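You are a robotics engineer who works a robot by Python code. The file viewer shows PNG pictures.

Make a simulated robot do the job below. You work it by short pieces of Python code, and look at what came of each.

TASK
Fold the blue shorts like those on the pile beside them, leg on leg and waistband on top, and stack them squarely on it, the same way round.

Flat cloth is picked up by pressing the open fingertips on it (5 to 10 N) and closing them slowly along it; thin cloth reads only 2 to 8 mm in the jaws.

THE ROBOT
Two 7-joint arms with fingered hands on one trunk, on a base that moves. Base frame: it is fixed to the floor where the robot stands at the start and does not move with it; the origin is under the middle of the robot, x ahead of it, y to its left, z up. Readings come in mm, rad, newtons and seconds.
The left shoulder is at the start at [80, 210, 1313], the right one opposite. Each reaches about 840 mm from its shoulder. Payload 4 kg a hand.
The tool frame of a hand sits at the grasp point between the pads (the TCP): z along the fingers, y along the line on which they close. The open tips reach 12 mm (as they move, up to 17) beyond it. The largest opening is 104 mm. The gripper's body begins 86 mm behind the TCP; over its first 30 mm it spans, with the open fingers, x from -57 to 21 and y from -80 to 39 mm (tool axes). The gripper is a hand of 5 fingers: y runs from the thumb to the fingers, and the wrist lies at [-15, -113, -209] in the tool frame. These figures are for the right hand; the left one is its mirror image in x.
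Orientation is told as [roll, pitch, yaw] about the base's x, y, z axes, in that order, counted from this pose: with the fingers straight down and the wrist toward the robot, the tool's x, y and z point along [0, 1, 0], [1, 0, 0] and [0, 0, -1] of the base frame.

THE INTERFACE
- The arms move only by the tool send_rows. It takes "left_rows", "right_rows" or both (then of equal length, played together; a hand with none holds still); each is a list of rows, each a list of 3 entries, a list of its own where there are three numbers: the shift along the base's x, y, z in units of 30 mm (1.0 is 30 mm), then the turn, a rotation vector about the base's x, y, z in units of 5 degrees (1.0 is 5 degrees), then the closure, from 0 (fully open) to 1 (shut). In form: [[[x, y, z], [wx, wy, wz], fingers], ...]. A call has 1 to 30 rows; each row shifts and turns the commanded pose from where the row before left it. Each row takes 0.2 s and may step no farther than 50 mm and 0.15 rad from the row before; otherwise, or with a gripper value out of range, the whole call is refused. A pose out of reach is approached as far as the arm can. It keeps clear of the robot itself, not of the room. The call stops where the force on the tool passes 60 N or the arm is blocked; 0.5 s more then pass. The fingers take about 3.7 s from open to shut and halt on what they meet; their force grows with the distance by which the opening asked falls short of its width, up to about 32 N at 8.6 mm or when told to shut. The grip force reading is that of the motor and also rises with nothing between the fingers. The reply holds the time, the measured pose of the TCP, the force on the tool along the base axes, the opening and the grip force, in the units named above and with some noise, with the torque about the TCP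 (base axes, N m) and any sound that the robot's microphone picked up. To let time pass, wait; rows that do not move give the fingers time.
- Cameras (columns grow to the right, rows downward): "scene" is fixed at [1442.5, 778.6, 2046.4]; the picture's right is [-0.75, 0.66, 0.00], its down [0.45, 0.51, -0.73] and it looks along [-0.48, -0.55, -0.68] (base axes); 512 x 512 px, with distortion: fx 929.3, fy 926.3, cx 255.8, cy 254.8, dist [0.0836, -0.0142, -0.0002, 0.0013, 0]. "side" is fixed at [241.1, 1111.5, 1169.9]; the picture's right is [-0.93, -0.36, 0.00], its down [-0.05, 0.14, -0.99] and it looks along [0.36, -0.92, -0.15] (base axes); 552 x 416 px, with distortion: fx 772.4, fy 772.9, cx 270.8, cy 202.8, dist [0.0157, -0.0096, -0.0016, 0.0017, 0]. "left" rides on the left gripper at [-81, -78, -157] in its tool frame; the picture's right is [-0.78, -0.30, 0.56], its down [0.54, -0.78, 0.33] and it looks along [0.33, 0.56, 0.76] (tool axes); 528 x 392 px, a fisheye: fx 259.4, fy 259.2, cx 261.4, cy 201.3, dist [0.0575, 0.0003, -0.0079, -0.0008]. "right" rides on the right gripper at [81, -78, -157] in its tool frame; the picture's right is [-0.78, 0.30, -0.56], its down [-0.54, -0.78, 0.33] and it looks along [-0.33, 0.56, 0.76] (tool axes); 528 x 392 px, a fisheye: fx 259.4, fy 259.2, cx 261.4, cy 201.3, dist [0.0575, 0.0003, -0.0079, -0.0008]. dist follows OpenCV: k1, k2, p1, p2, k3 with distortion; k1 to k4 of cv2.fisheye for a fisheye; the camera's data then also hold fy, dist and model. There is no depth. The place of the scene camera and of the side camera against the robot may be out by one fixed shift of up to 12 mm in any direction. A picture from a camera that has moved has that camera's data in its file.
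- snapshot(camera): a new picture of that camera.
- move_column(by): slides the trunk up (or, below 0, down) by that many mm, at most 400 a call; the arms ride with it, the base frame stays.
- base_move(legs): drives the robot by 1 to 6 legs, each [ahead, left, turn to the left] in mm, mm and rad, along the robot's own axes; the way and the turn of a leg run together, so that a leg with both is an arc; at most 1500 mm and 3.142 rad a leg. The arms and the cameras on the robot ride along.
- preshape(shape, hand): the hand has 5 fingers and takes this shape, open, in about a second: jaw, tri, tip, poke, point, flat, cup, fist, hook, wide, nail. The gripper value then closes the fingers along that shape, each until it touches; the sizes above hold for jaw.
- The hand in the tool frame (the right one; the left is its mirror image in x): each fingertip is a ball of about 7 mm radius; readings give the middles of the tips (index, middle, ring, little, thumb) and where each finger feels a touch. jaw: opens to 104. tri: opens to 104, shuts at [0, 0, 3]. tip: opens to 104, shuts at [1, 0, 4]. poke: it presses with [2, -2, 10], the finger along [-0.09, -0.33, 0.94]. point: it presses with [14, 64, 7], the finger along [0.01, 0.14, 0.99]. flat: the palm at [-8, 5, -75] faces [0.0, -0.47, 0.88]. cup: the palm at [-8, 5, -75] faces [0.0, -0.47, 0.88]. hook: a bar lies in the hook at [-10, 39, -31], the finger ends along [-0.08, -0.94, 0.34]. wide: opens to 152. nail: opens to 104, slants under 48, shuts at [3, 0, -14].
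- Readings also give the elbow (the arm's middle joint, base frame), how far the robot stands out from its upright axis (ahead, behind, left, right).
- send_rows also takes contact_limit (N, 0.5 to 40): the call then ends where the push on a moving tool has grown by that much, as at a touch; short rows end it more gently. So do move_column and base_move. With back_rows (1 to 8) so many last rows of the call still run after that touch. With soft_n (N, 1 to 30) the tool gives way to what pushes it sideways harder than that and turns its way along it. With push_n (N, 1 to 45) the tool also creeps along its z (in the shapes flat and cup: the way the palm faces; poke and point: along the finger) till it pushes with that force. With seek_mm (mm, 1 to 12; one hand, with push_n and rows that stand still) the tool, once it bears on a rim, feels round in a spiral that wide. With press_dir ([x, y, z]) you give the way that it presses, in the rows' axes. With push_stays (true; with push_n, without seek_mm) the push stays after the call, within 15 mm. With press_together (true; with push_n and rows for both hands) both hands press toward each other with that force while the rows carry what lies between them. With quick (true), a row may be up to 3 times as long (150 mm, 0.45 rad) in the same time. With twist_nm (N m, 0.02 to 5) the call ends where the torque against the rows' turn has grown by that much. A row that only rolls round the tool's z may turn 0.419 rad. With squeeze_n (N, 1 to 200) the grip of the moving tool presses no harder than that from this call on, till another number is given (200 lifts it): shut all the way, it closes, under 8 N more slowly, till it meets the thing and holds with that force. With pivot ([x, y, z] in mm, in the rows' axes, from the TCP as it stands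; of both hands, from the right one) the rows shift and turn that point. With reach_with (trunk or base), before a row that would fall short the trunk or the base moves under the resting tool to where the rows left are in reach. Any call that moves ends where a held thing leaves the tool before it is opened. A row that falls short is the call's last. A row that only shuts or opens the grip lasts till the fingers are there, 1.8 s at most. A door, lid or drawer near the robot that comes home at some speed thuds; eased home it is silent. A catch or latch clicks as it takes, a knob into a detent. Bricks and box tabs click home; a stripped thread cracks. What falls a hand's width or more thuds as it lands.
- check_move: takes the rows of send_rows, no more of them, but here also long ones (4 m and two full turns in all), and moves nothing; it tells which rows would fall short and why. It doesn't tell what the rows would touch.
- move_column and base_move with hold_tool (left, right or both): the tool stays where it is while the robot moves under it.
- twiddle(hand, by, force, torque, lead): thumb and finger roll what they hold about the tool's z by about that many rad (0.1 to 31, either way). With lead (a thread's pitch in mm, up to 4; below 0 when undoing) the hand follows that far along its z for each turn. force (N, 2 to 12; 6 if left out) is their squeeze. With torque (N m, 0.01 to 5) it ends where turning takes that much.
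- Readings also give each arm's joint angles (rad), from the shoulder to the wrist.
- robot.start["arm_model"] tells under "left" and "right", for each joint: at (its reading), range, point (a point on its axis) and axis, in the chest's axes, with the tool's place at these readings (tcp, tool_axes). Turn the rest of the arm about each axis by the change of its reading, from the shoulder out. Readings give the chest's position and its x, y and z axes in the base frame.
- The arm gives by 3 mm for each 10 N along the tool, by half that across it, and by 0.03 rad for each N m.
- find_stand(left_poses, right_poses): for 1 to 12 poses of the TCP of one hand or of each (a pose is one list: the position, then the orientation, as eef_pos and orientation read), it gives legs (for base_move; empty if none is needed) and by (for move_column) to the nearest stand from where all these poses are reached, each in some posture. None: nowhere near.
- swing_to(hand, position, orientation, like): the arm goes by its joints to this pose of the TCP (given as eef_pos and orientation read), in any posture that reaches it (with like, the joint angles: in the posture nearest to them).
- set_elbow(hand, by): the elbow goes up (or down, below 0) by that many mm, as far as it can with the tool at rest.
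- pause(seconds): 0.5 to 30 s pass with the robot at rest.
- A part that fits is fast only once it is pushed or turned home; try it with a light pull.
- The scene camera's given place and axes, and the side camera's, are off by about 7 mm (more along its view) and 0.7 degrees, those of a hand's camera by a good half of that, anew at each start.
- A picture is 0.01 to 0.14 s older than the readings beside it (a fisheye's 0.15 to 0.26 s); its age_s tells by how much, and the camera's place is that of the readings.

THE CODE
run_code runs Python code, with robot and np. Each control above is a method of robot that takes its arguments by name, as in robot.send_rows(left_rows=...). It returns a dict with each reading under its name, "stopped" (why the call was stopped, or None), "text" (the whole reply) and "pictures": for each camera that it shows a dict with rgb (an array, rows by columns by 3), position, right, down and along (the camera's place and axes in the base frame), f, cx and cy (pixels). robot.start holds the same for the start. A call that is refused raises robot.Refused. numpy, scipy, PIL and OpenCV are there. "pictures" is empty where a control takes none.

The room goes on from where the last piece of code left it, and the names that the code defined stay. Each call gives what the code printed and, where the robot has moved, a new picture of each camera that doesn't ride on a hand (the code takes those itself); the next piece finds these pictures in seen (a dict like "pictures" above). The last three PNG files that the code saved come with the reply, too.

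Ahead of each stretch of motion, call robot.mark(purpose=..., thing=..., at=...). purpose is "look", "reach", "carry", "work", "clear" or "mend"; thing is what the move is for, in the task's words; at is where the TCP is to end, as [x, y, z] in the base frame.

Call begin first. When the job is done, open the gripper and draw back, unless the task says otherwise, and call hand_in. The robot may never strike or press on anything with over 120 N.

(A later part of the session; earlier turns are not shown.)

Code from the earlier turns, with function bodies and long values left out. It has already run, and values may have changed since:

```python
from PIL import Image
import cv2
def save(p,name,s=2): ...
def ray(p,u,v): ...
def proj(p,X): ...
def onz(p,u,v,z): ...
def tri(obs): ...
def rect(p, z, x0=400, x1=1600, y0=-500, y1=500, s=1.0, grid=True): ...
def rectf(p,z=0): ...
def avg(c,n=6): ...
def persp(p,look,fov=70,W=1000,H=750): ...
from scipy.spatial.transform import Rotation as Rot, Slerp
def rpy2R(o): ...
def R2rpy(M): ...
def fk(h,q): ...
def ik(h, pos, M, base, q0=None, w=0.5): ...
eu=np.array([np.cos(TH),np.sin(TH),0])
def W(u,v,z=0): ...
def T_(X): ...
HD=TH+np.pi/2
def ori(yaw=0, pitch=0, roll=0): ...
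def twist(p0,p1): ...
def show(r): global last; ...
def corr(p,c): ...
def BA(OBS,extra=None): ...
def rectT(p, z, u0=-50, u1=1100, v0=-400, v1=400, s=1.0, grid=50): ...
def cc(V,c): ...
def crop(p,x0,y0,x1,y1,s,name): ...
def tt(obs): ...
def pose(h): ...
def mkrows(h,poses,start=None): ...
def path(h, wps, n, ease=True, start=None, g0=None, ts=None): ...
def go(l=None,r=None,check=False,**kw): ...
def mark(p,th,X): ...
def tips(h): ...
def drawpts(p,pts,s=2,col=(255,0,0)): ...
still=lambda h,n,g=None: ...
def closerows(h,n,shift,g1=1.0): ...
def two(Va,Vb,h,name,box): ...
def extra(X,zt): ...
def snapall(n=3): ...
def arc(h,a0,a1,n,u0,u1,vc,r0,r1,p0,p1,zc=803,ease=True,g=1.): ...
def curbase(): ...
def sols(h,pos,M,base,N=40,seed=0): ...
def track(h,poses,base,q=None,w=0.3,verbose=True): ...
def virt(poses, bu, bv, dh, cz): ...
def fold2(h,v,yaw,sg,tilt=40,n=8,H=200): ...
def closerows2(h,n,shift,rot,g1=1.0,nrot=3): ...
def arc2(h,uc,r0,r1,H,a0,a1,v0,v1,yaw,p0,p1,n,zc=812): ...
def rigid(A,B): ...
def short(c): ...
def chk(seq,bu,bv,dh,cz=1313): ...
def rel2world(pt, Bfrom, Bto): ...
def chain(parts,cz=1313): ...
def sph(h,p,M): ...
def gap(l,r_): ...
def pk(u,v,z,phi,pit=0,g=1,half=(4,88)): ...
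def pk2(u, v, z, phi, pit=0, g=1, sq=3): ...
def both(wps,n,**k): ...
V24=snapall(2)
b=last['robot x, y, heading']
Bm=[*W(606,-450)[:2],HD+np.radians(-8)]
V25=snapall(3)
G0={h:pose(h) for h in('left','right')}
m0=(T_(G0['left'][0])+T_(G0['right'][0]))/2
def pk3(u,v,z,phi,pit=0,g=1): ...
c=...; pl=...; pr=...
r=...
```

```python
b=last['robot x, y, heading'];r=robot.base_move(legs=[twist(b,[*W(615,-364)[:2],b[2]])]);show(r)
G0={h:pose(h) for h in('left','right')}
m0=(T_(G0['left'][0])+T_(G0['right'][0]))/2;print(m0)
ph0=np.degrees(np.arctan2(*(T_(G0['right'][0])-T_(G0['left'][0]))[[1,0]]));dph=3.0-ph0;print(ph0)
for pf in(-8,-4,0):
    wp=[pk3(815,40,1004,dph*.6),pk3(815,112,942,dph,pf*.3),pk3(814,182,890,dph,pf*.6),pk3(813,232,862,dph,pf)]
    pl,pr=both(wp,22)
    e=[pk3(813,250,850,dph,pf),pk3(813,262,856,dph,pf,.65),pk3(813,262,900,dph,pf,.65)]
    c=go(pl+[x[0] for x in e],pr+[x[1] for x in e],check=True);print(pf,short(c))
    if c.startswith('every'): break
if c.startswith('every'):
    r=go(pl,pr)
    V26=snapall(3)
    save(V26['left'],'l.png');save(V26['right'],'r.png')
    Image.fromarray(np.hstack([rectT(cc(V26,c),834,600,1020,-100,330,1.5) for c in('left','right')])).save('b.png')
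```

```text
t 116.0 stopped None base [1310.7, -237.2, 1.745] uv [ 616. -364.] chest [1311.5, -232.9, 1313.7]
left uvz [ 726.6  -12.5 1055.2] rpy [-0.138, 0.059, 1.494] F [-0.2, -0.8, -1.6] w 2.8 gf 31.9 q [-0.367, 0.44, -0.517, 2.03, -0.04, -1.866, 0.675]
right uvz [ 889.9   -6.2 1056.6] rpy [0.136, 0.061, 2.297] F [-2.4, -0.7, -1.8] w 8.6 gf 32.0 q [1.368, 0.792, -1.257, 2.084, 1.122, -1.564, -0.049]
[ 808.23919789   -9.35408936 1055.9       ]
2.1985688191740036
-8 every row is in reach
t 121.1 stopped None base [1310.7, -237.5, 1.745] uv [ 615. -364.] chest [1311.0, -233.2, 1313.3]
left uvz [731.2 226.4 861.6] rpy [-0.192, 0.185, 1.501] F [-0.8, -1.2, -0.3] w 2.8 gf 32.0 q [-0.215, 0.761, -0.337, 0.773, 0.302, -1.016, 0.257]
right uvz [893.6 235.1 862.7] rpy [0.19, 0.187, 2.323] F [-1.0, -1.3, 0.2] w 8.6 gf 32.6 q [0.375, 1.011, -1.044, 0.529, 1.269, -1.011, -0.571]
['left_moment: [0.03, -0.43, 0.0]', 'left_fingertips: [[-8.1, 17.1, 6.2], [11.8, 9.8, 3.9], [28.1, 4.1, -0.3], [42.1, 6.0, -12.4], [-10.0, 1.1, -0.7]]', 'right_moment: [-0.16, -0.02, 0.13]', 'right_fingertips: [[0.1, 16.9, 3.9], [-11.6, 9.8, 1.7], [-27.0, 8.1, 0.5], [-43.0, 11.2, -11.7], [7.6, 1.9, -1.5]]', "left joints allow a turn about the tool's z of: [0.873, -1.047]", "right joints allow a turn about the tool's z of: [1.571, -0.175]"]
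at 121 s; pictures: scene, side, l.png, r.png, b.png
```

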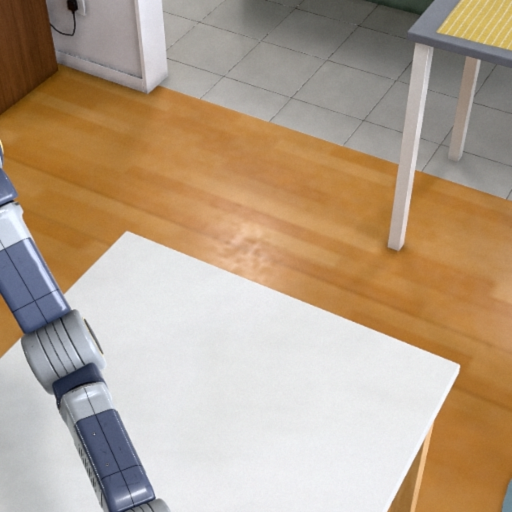

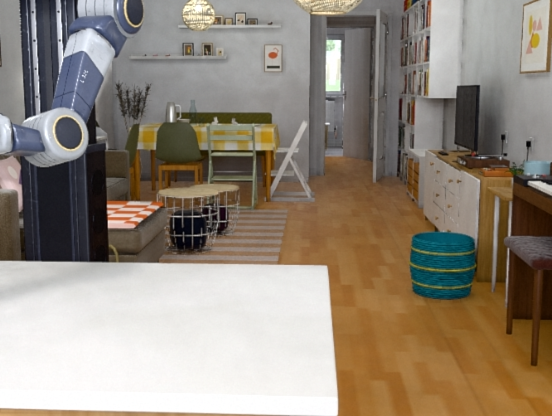

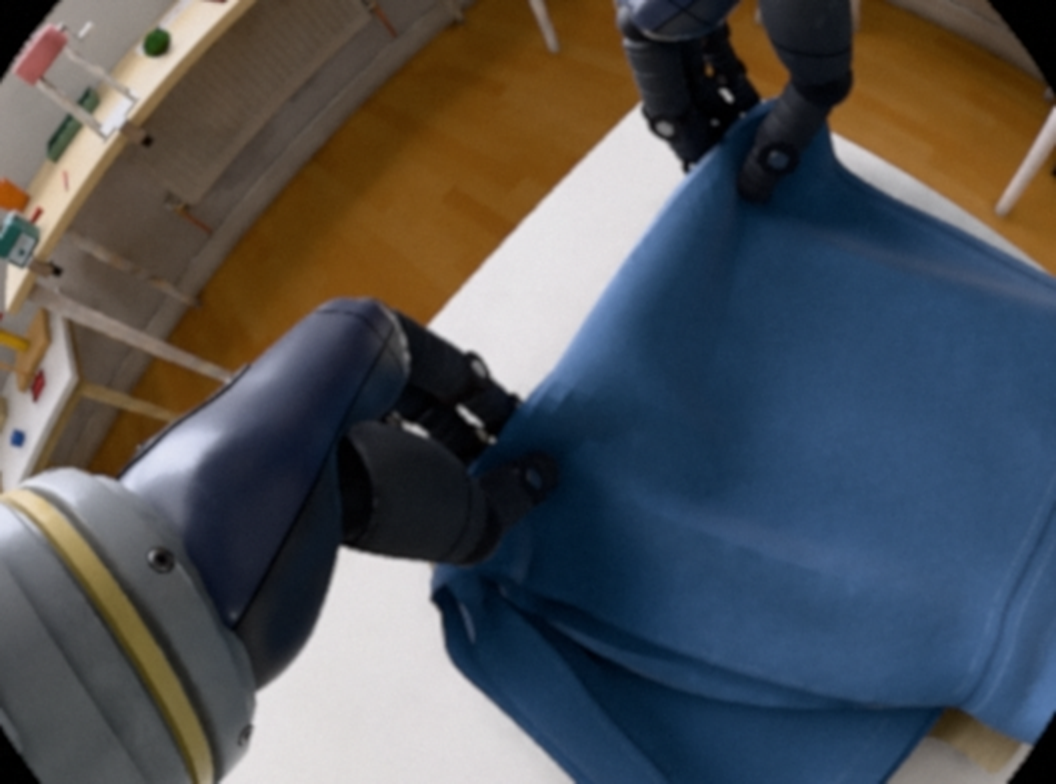

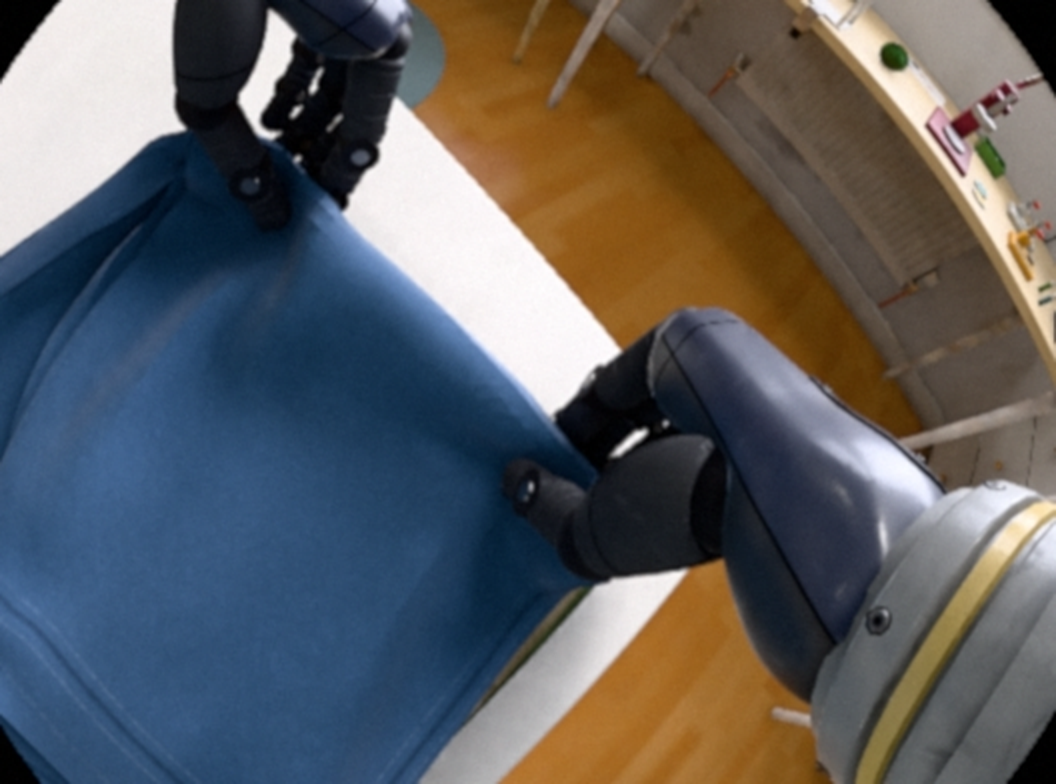

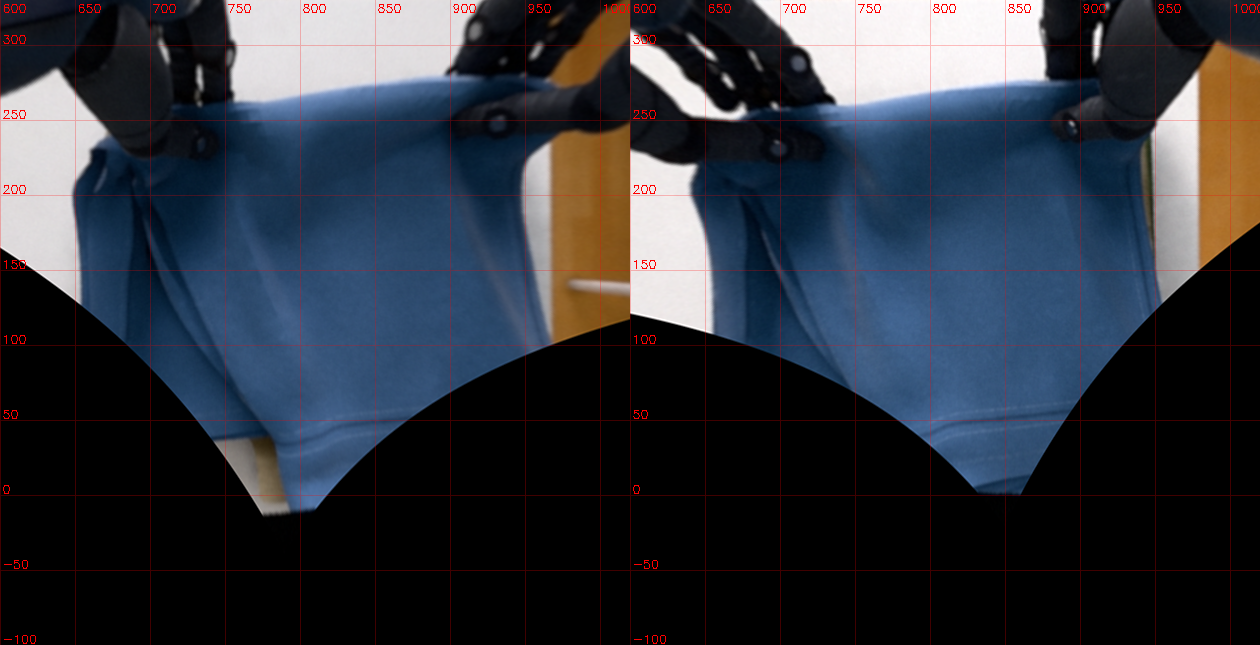

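```python
pl,pr=both([pk3(810,245,849,dph-.5,-8)],5)
print(short(go(pl,pr,check=True)))
r=go(pl,pr)
V27=snapall(3)
save(V27['left'],'l.png');save(V27['right'],'r.png')
Image.fromarray(np.hstack([rectT(cc(V27,c),836,600,1020,-100,330,1.5) for c in('left','right')])).save('b.png')
for h in('left','right'): print(tips(h))
```

```text
every row is in reach
t 122.6 stopped None base [1310.8, -237.5, 1.745] uv [ 616. -364.] chest [1311.2, -234.2, 1313.4]
left uvz [728.9 241.2 849.6] rpy [-0.194, 0.188, 1.492] F [1.5, -2.0, 0.3] w 2.8 gf 32.7 q [-0.223, 0.822, -0.323, 0.627, 0.34, -0.942, 0.195]
right uvz [891.7 248.5 850.2] rpy [0.197, 0.19, 2.307] F [0.7, -1.5, 3.8] w 8.6 gf 32.0 q [0.262, 1.054, -0.986, 0.316, 1.328, -0.969, -0.67]
['left_moment: [0.01, -0.43, 0.11]', 'left_fingertips: [[-8.1, 17.1, 6.2], [11.8, 9.8, 3.9], [28.1, 4.1, -0.3], [42.1, 6.0, -12.4], [-10.0, 1.1, -0.7]]', 'right_moment: [-0.21, -0.23, 0.05]', 'right_fingertips: [[0.1, 16.9, 3.9], [-11.6, 9.8, 1.7], [-27.0, 8.1, 0.5], [-43.0, 11.2, -11.7], [7.6, 1.9, -1.5]]', "left joints allow a turn about the tool's z of: [0.698, -0.873]", "right joints allow a turn about the tool's z of: [1.396, 0.0]"]
[[743.5 252.4 842. ]
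 [722.2 253.2 841.8]
 [704.6 254.8 843.8]
 [691.2 264.3 852.5]
 [738.4 238.9 852. ]]
[[884.5 262.6 843.3]
 [898.2 261.1 844.5]
 [913.1 265.4 843. ]
 [927.7 277.1 851.1]
 [884.2 247.8 852.7]]
at 123 s; pictures: scene, side, l.png, r.png, b.png
```

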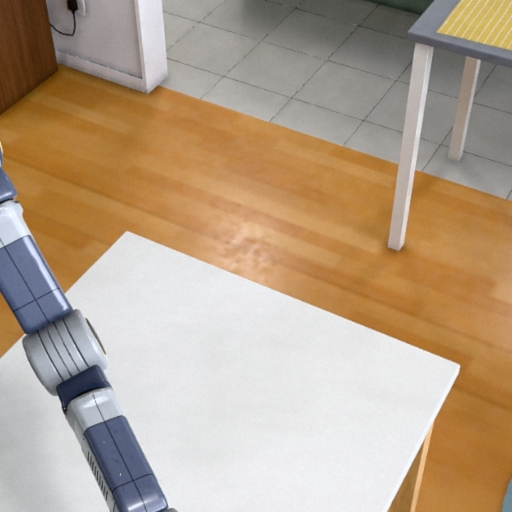

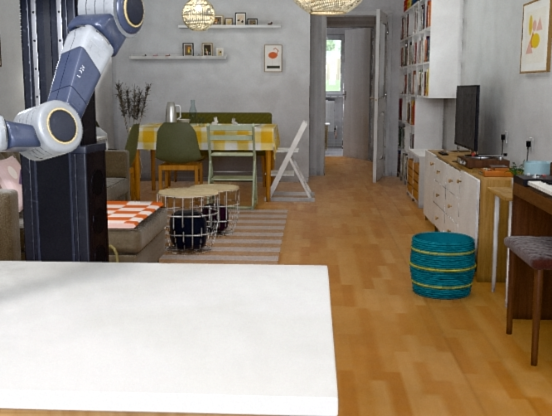

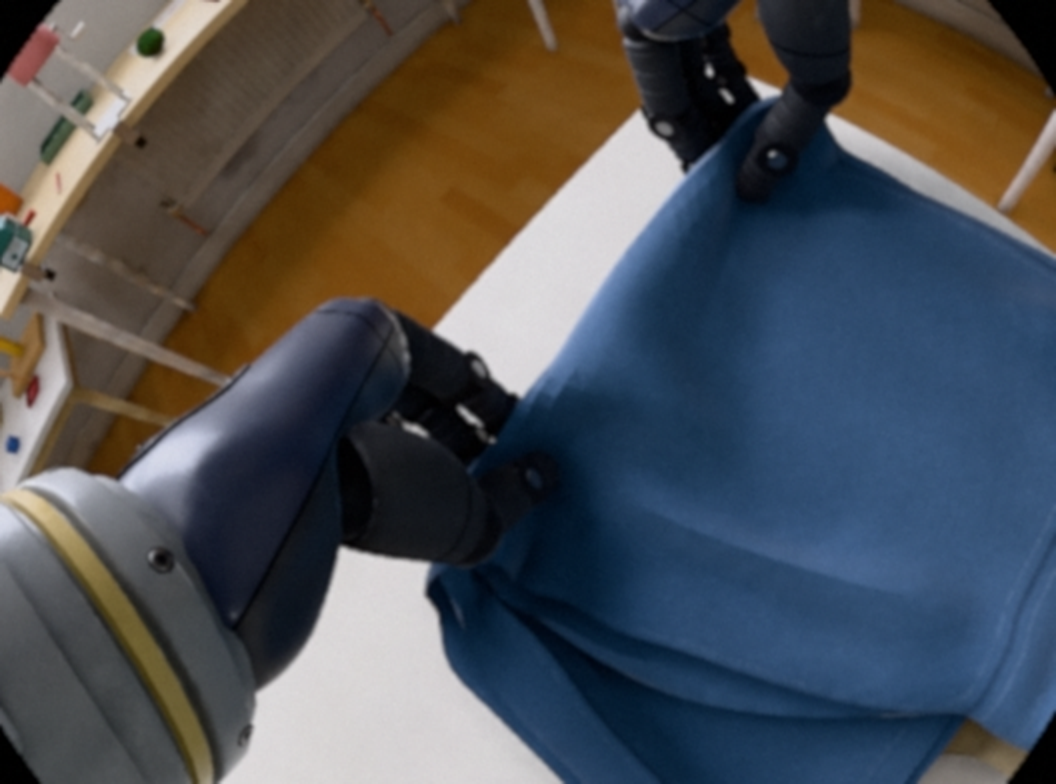

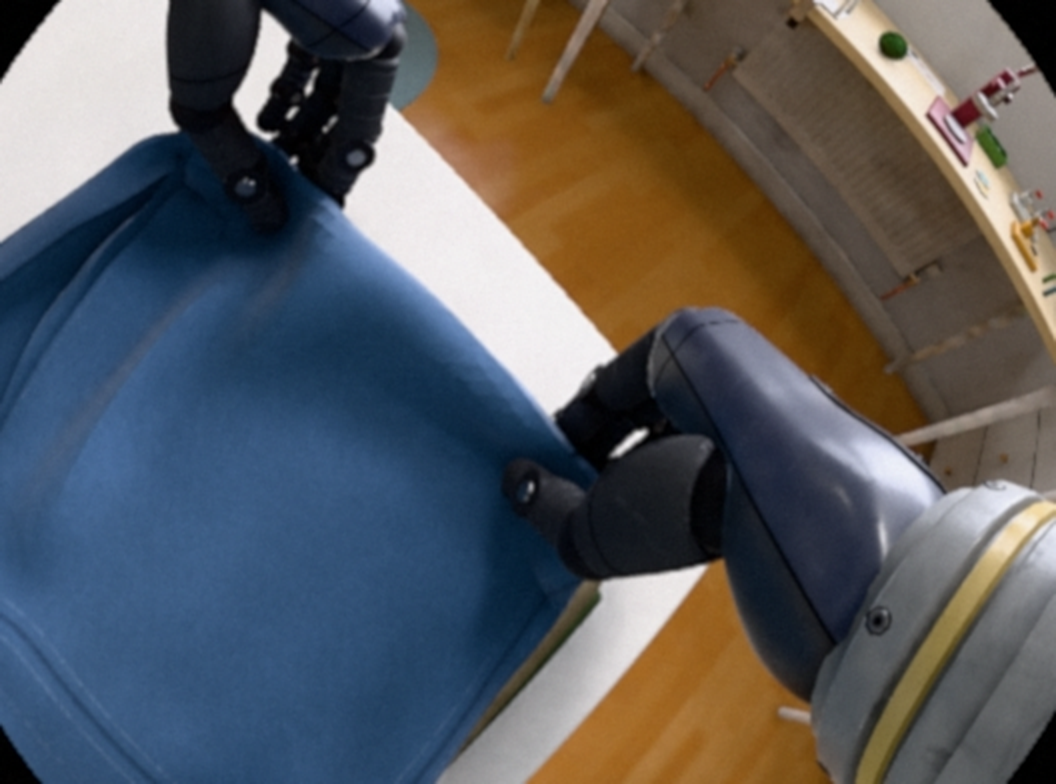

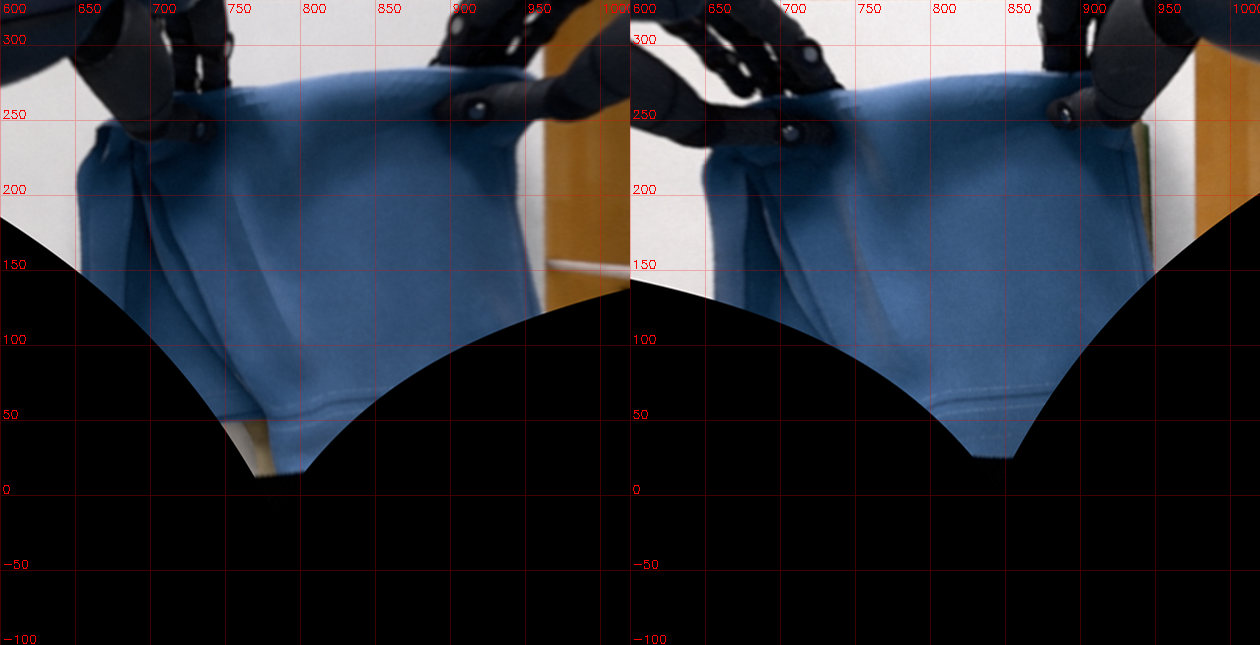

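```python
mark('clear','folded blue shorts',W(960,70,1020))
wp=[pk3(810,251,851,dph-.5,-5,.78),pk3(810,258,859,dph-.5,0,.55),pk3(810,256,905,dph-.5,5,.45),((W(665,190,985),ori(-12,0,-4),.2),(W(935,180,985),ori(12,0,4),.2)),((W(620,90,1020),ori(-5,0),0),(W(965,70,1020),ori(0,0),0))]
pl,pr=both(wp,28,ease=False,ts=[.15,.32,.5,.76,1])
c=go(pl,pr,check=True);print(short(c),min(gap(pl,pr)))
if c.startswith('every'):
    r=go(pl,pr)
    V28=snapall(4)
    save(V28['left'],'l.png');save(V28['right'],'r.png')
    def outl(im,s,u0,v1):
        pts=np.array([(668,254),(950,273),(960,3),(768,-7),(765,35),(750,60),(651,62),(652,215)])
        im=im.copy();cv2.polylines(im,[np.array([((u-u0)*s,(v1-v)*s) for u,v in pts]).astype(np.int32)],True,(255,255,0),1);return im
    Image.fromarray(np.hstack([outl(rectT(cc(V28,c),836,600,1020,-80,330,1.7),1.7,600,330) for c in('left','right')])).save('b.png')
```

```text
every row is in reach 57
t 129.3 stopped None base [1310.7, -237.5, 1.745] uv [ 615. -364.] chest [1311.5, -235.1, 1313.7]
left uvz [ 619.1   89.8 1019.6] rpy [0.002, 0.004, 1.805] F [-1.0, 0.6, -0.7] w 98.2 gf 0.1 q [-0.12, 0.34, -0.447, 1.955, -0.225, -1.728, 0.545]
right uvz [ 965.2   69.  1018.9] rpy [-0.005, 0.0, 1.888] F [-0.4, -0.5, 1.3] w 98.0 gf 0.1 q [1.302, 0.766, -1.302, 1.904, 0.705, -1.354, 0.166]
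['left_moment: [-0.12, -0.35, -0.09]', 'left_fingertips: [[-5.8, 58.1, 3.6], [11.8, 59.1, 4.2], [27.9, 59.8, -1.0], [42.6, 56.4, -19.1], [0.5, -59.4, 2.3]]', 'right_moment: [-0.04, -0.05, 0.11]', 'right_fingertips: [[6.2, 53.7, 4.4], [-10.3, 58.5, 3.8], [-28.2, 60.0, 0.2], [-42.5, 55.2, -17.6], [0.6, -59.9, 2.0]]', "left joints allow a turn about the tool's z of: [4.014, -3.142]", "right joints allow a turn about the tool's z of: [1.222, -3.316]"]
at 129 s; pictures: scene, side, l.png, r.png, b.png
```

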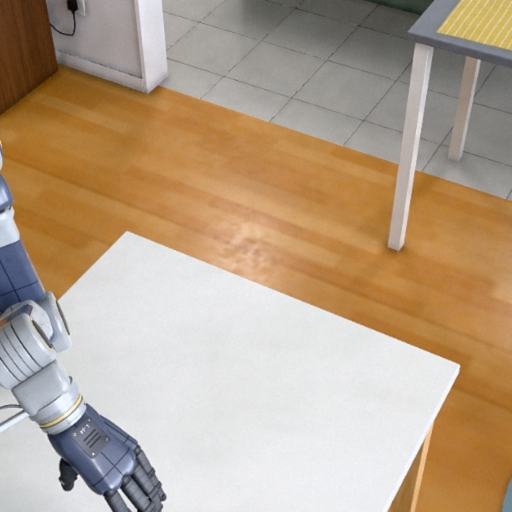

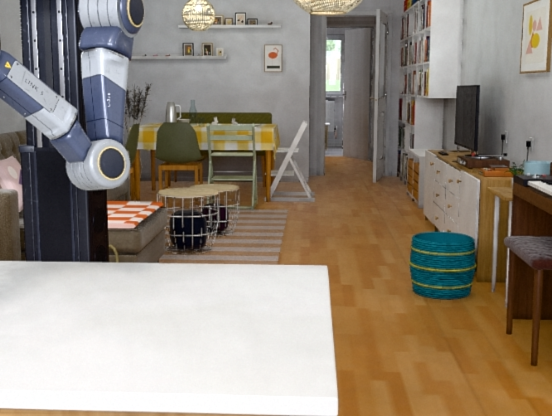

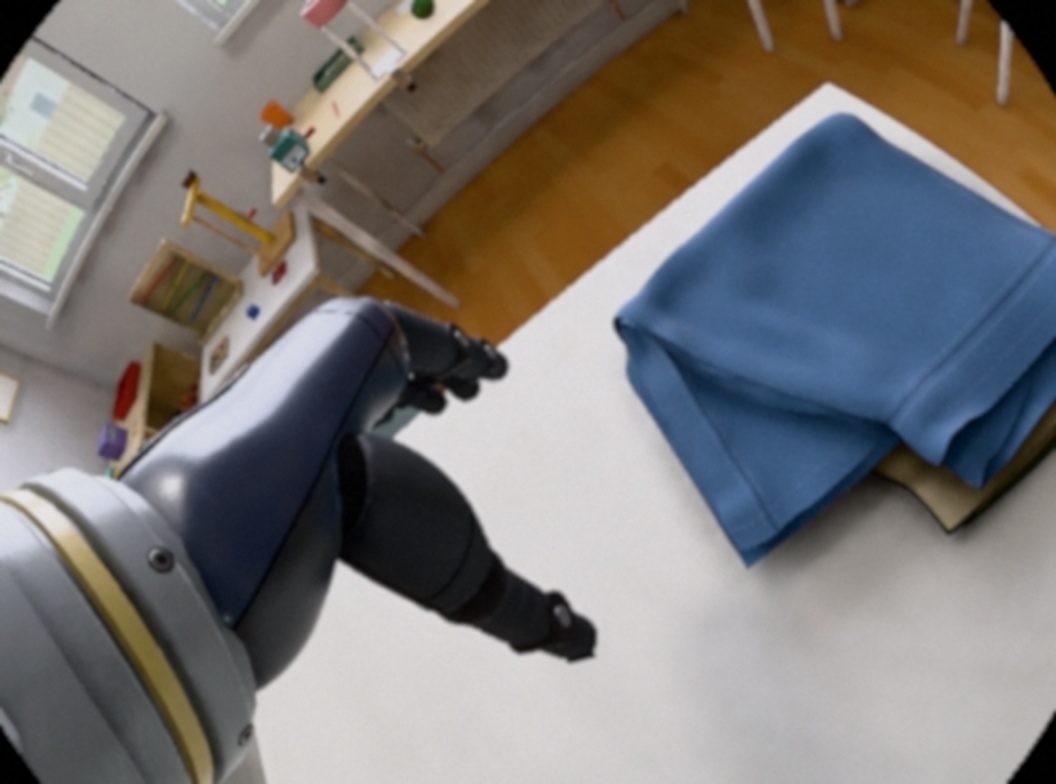

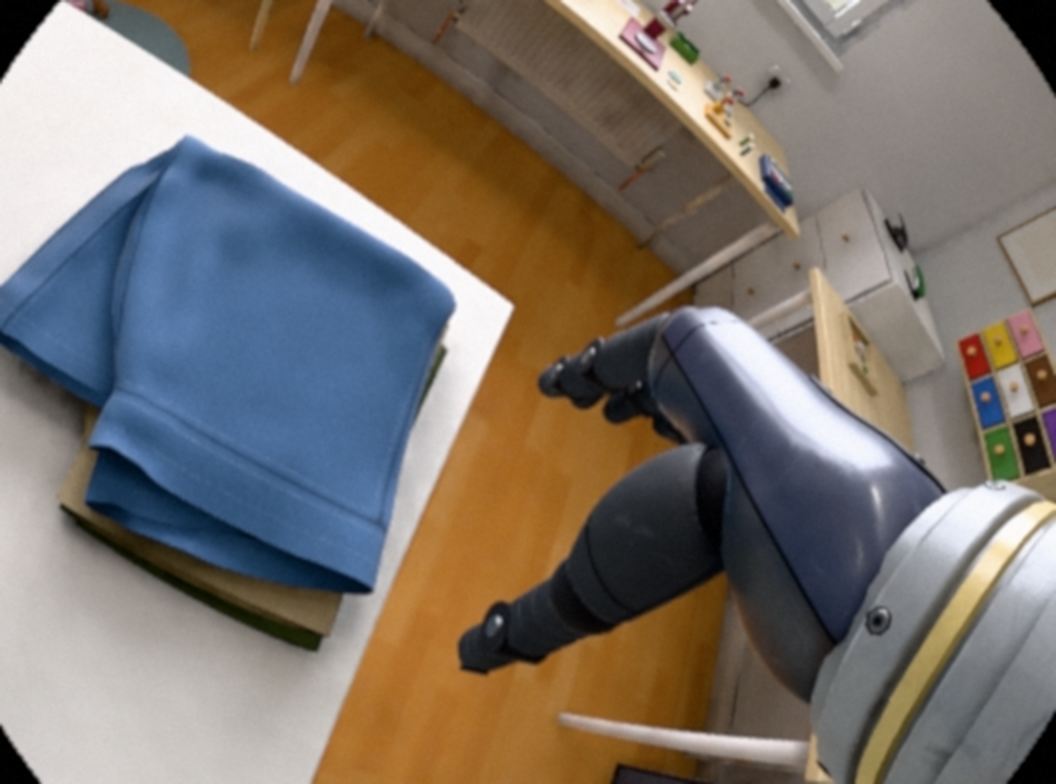

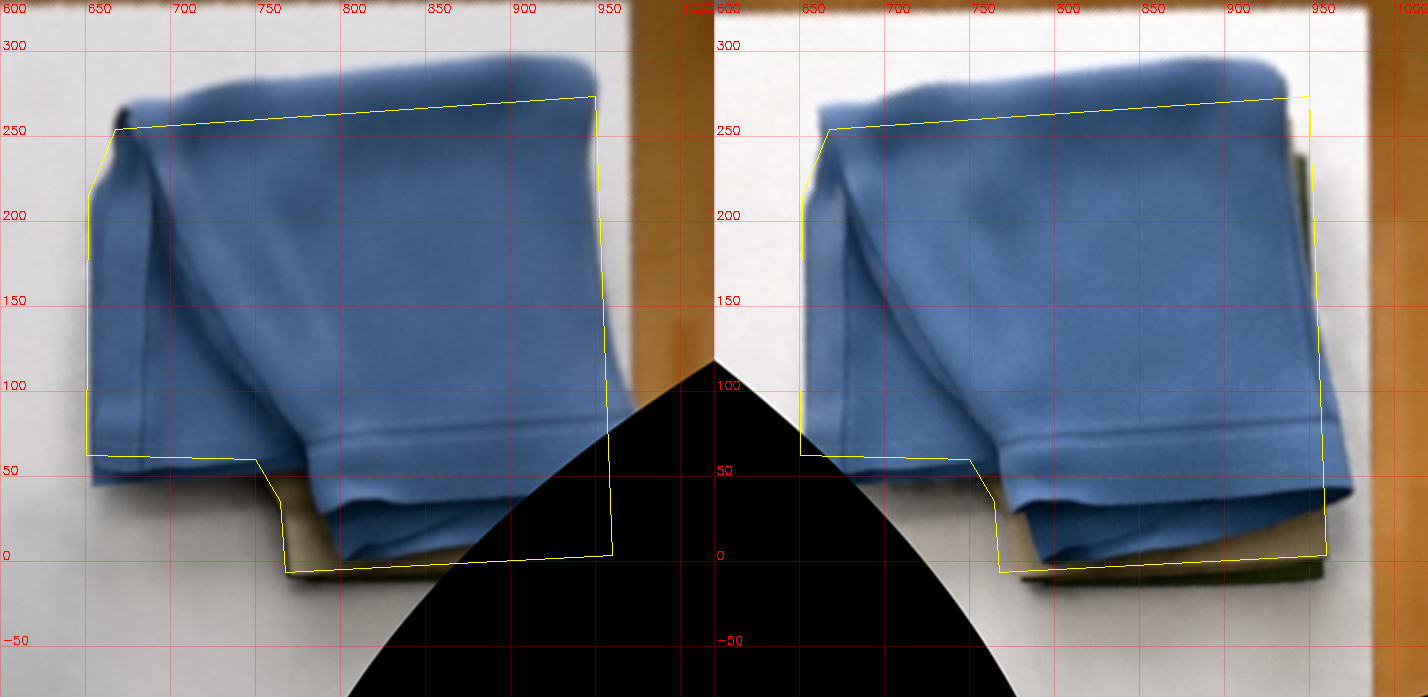

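```python
Lc,Rc=cc(V28,'left'),cc(V28,'right')
def t2(a,b): return tt([(Lc,a[0]/2-.25,a[1]/2-.25),(Rc,b[0]/2-.25,b[1]/2-.25)])
print('hem outer',t2((749,568),(-2,330)))
print('waist side top',t2((941,466),(89,445)))
print('waist side low',t2((979,488),(86,502)))
print('waist seam side',t2((888,422),(117,390)))
print('waist seam centre',t2((1054,240),(384,525)))
print('fold left',t2((622,314),(188,136)))
print('fold right',t2((845,113),(452,300)))
print('pile waist corner',t2((951,530),(58,499)))
# dense height map from the two hand cameras
zs=np.arange(815,875,2.);cost=[]
def prep(p,z):
    g=cv2.cvtColor(rectT(p,z,620,1000,-30,320,1,0),cv2.COLOR_RGB2GRAY).astype(np.float32);g=np.log(g+5);return cv2.GaussianBlur(g,(0,0),1.2)-cv2.GaussianBlur(g,(0,0),8)
Image.fromarray(np.hstack([outl(rectT(c,848,600,1020,-80,330,1.7),1.7,600,330) for c in(Lc,Rc)])).save('b.png')
Image.fromarray(persp(Rc,W(830,120,835),75,1000,800)).save('a.png')
Image.fromarray(persp(Lc,W(790,130,835),75,1000,800)).save('c.png')
```

```text
hem outer (array([650.6,  53.6, 795.6]), [5.0, 5.0])
waist side top (array([783. ,  24.9, 862.3]), [0.9, 0.9])
waist side low (array([796.7,   0. , 850.1]), [0.7, 0.7])
waist seam side (array([775.5,  63.5, 856.8]), [1.0, 1.0])
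waist seam centre (array([962.3,  83.3, 844.7]), [0.2, 0.2])
fold left (array([680.8, 244. , 863.3]), [0.2, 0.2])
fold right (array([927. , 262.7, 863.7]), [1.4, 1.4])
pile waist corner (array([774.1,  -8.5, 824.9]), [0.3, 0.3])
at 129 s; pictures: b.png, a.png, c.png
```

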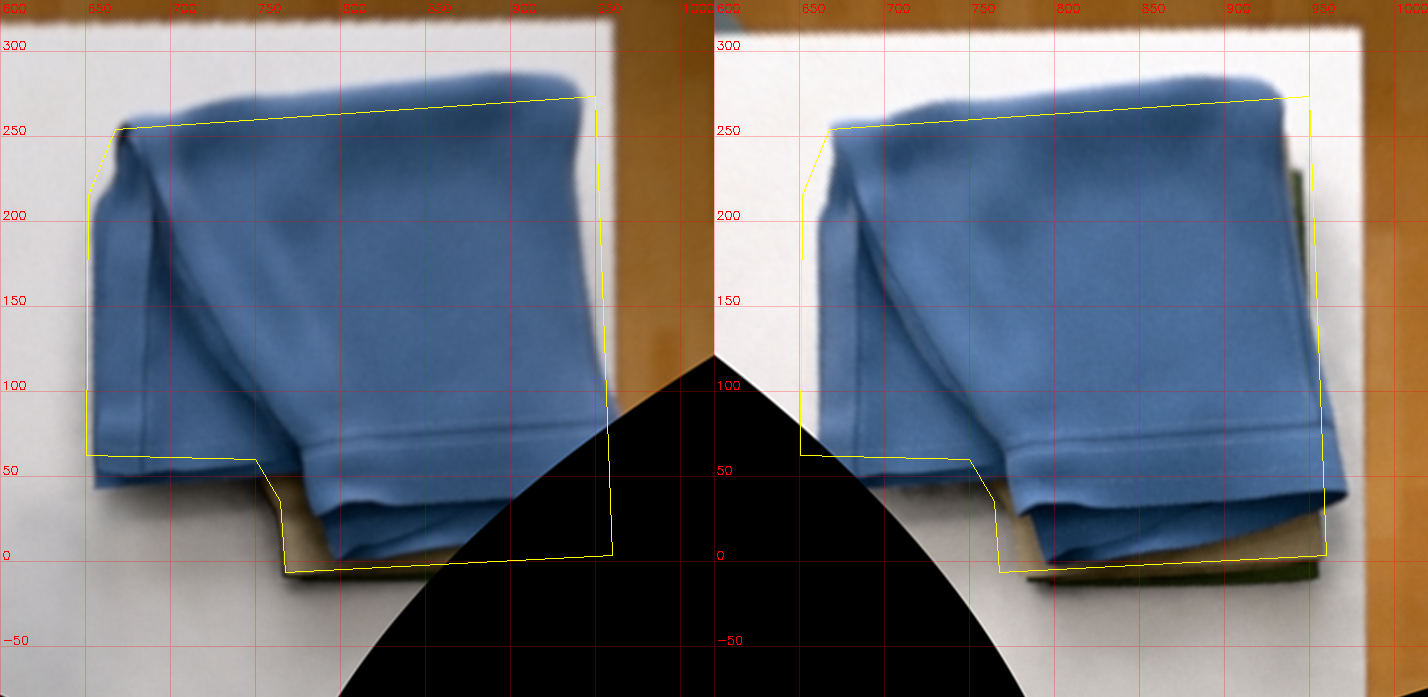

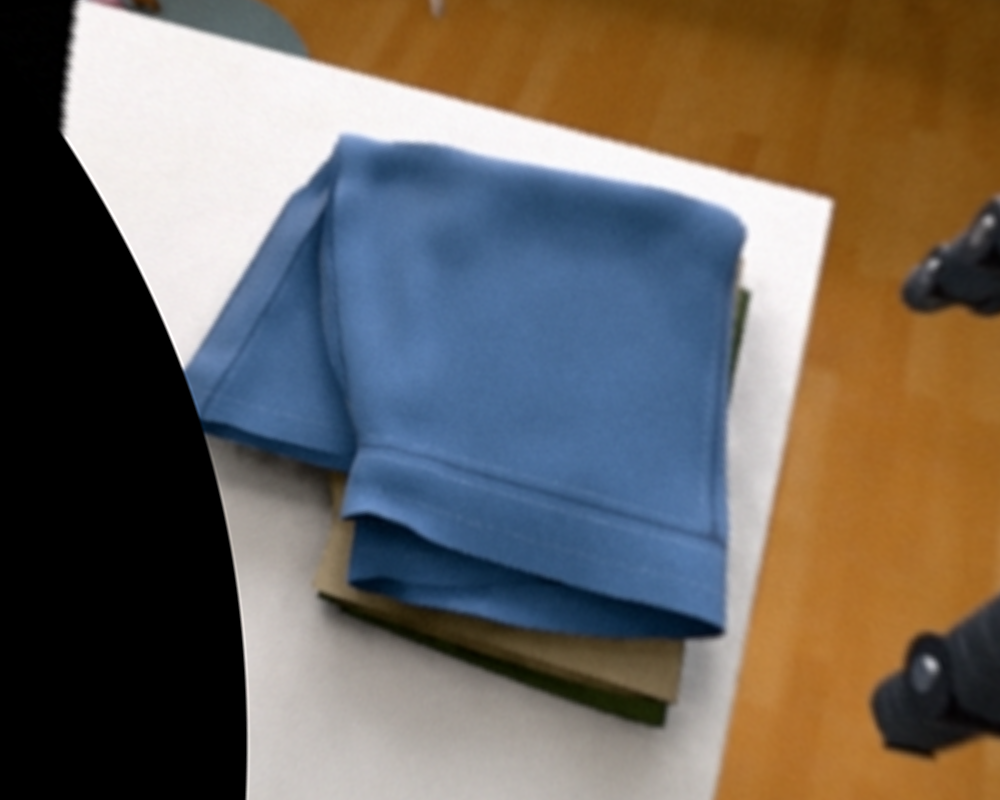

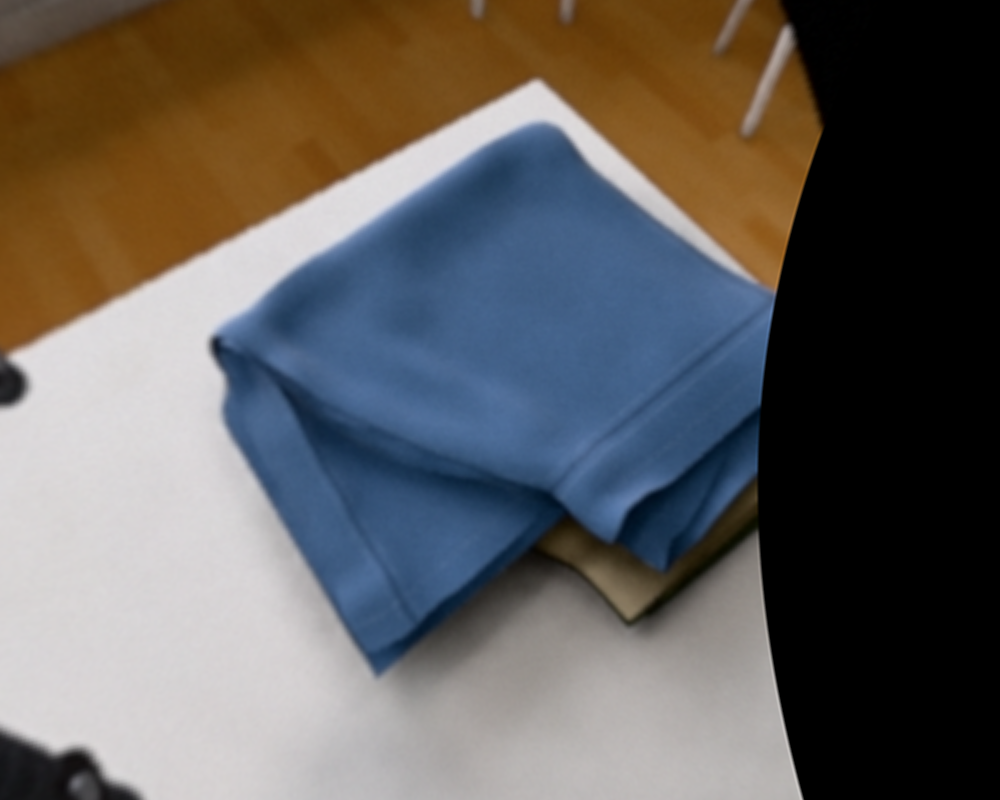

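```python
r=robot.pause(seconds=2);show(r)
V29=snapall(4)
a=rectT(cc(V28,'right'),842,620,1000,-40,320,1.6,0);b=rectT(cc(V29,'right'),842,620,1000,-40,320,1.6,0)
Image.fromarray(np.hstack([outl(a,1.6,620,320),outl(b,1.6,620,320)])).save('b.png')
def mask(im): im=im.astype(int);return (im[...,2]-im[...,0])>25
ma,mb=mask(a),mask(b);print('overlap before/after',(ma&mb).sum()/(ma|mb).sum())
pm=np.zeros(a.shape[:2],np.uint8);cv2.fillPoly(pm,[np.array([((u-620)*1.6,(320-v)*1.6) for u,v in [(668,254),(950,273),(960,3),(768,-7),(765,35),(750,60),(651,62),(652,215)]]).astype(np.int32)],1);pm=pm>0
mb|=mask(rectT(cc(V29,'left'),842,620,1000,-40,320,1.6,0))&(np.arange(a.shape[1])[None]<150)
print('IoU with pile',(mb&pm).sum()/(mb|pm).sum(),'centre shift mm',(np.argwhere(mb).mean(0)-np.argwhere(pm).mean(0))/1.6)
```

```text
t 131.3 stopped None base [1310.7, -237.5, 1.745] uv [ 615. -364.] chest [1311.5, -234.9, 1313.7]
left uvz [ 619.2   90.1 1019.5] rpy [0.0, 0.004, 1.805] F [-1.0, 0.5, -0.7] w 98.2 gf 0.1 q [-0.12, 0.34, -0.447, 1.955, -0.225, -1.726, 0.545]
right uvz [ 965.3   69.2 1018.7] rpy [-0.005, 0.0, 1.888] F [-0.3, -0.4, 1.2] w 98.0 gf 0.0 q [1.302, 0.766, -1.302, 1.904, 0.705, -1.354, 0.166]
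overlap before/after 0.9934485934360349
IoU with pile 0.8425348588981352 centre shift mm [-10.74142905  -3.94082629]
at 131 s; pictures: scene, side, b.png
```

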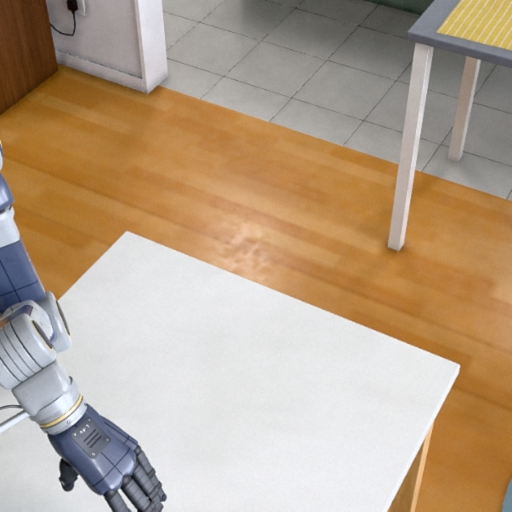

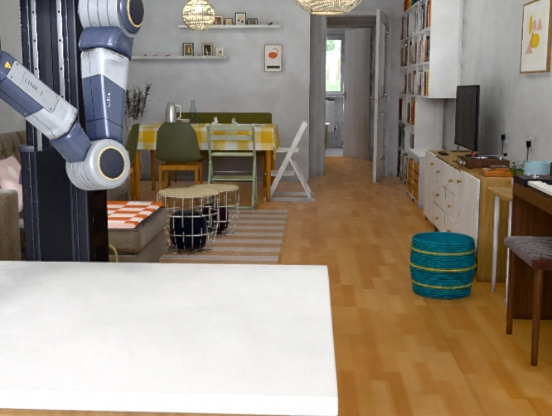

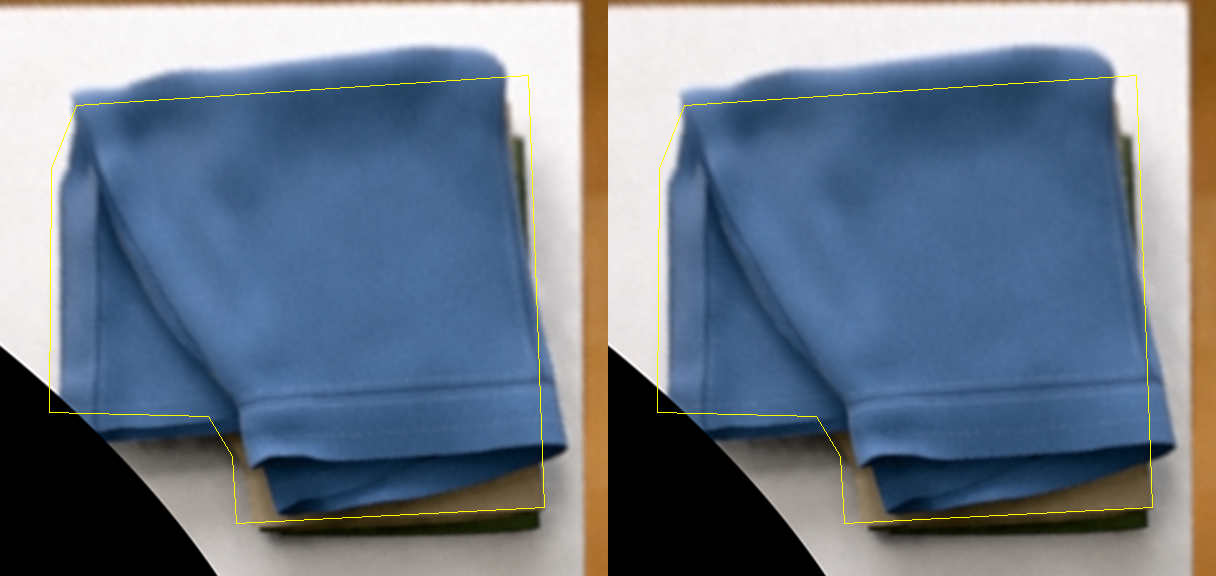

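Request:
hand_in()

```text
Handed in.
```

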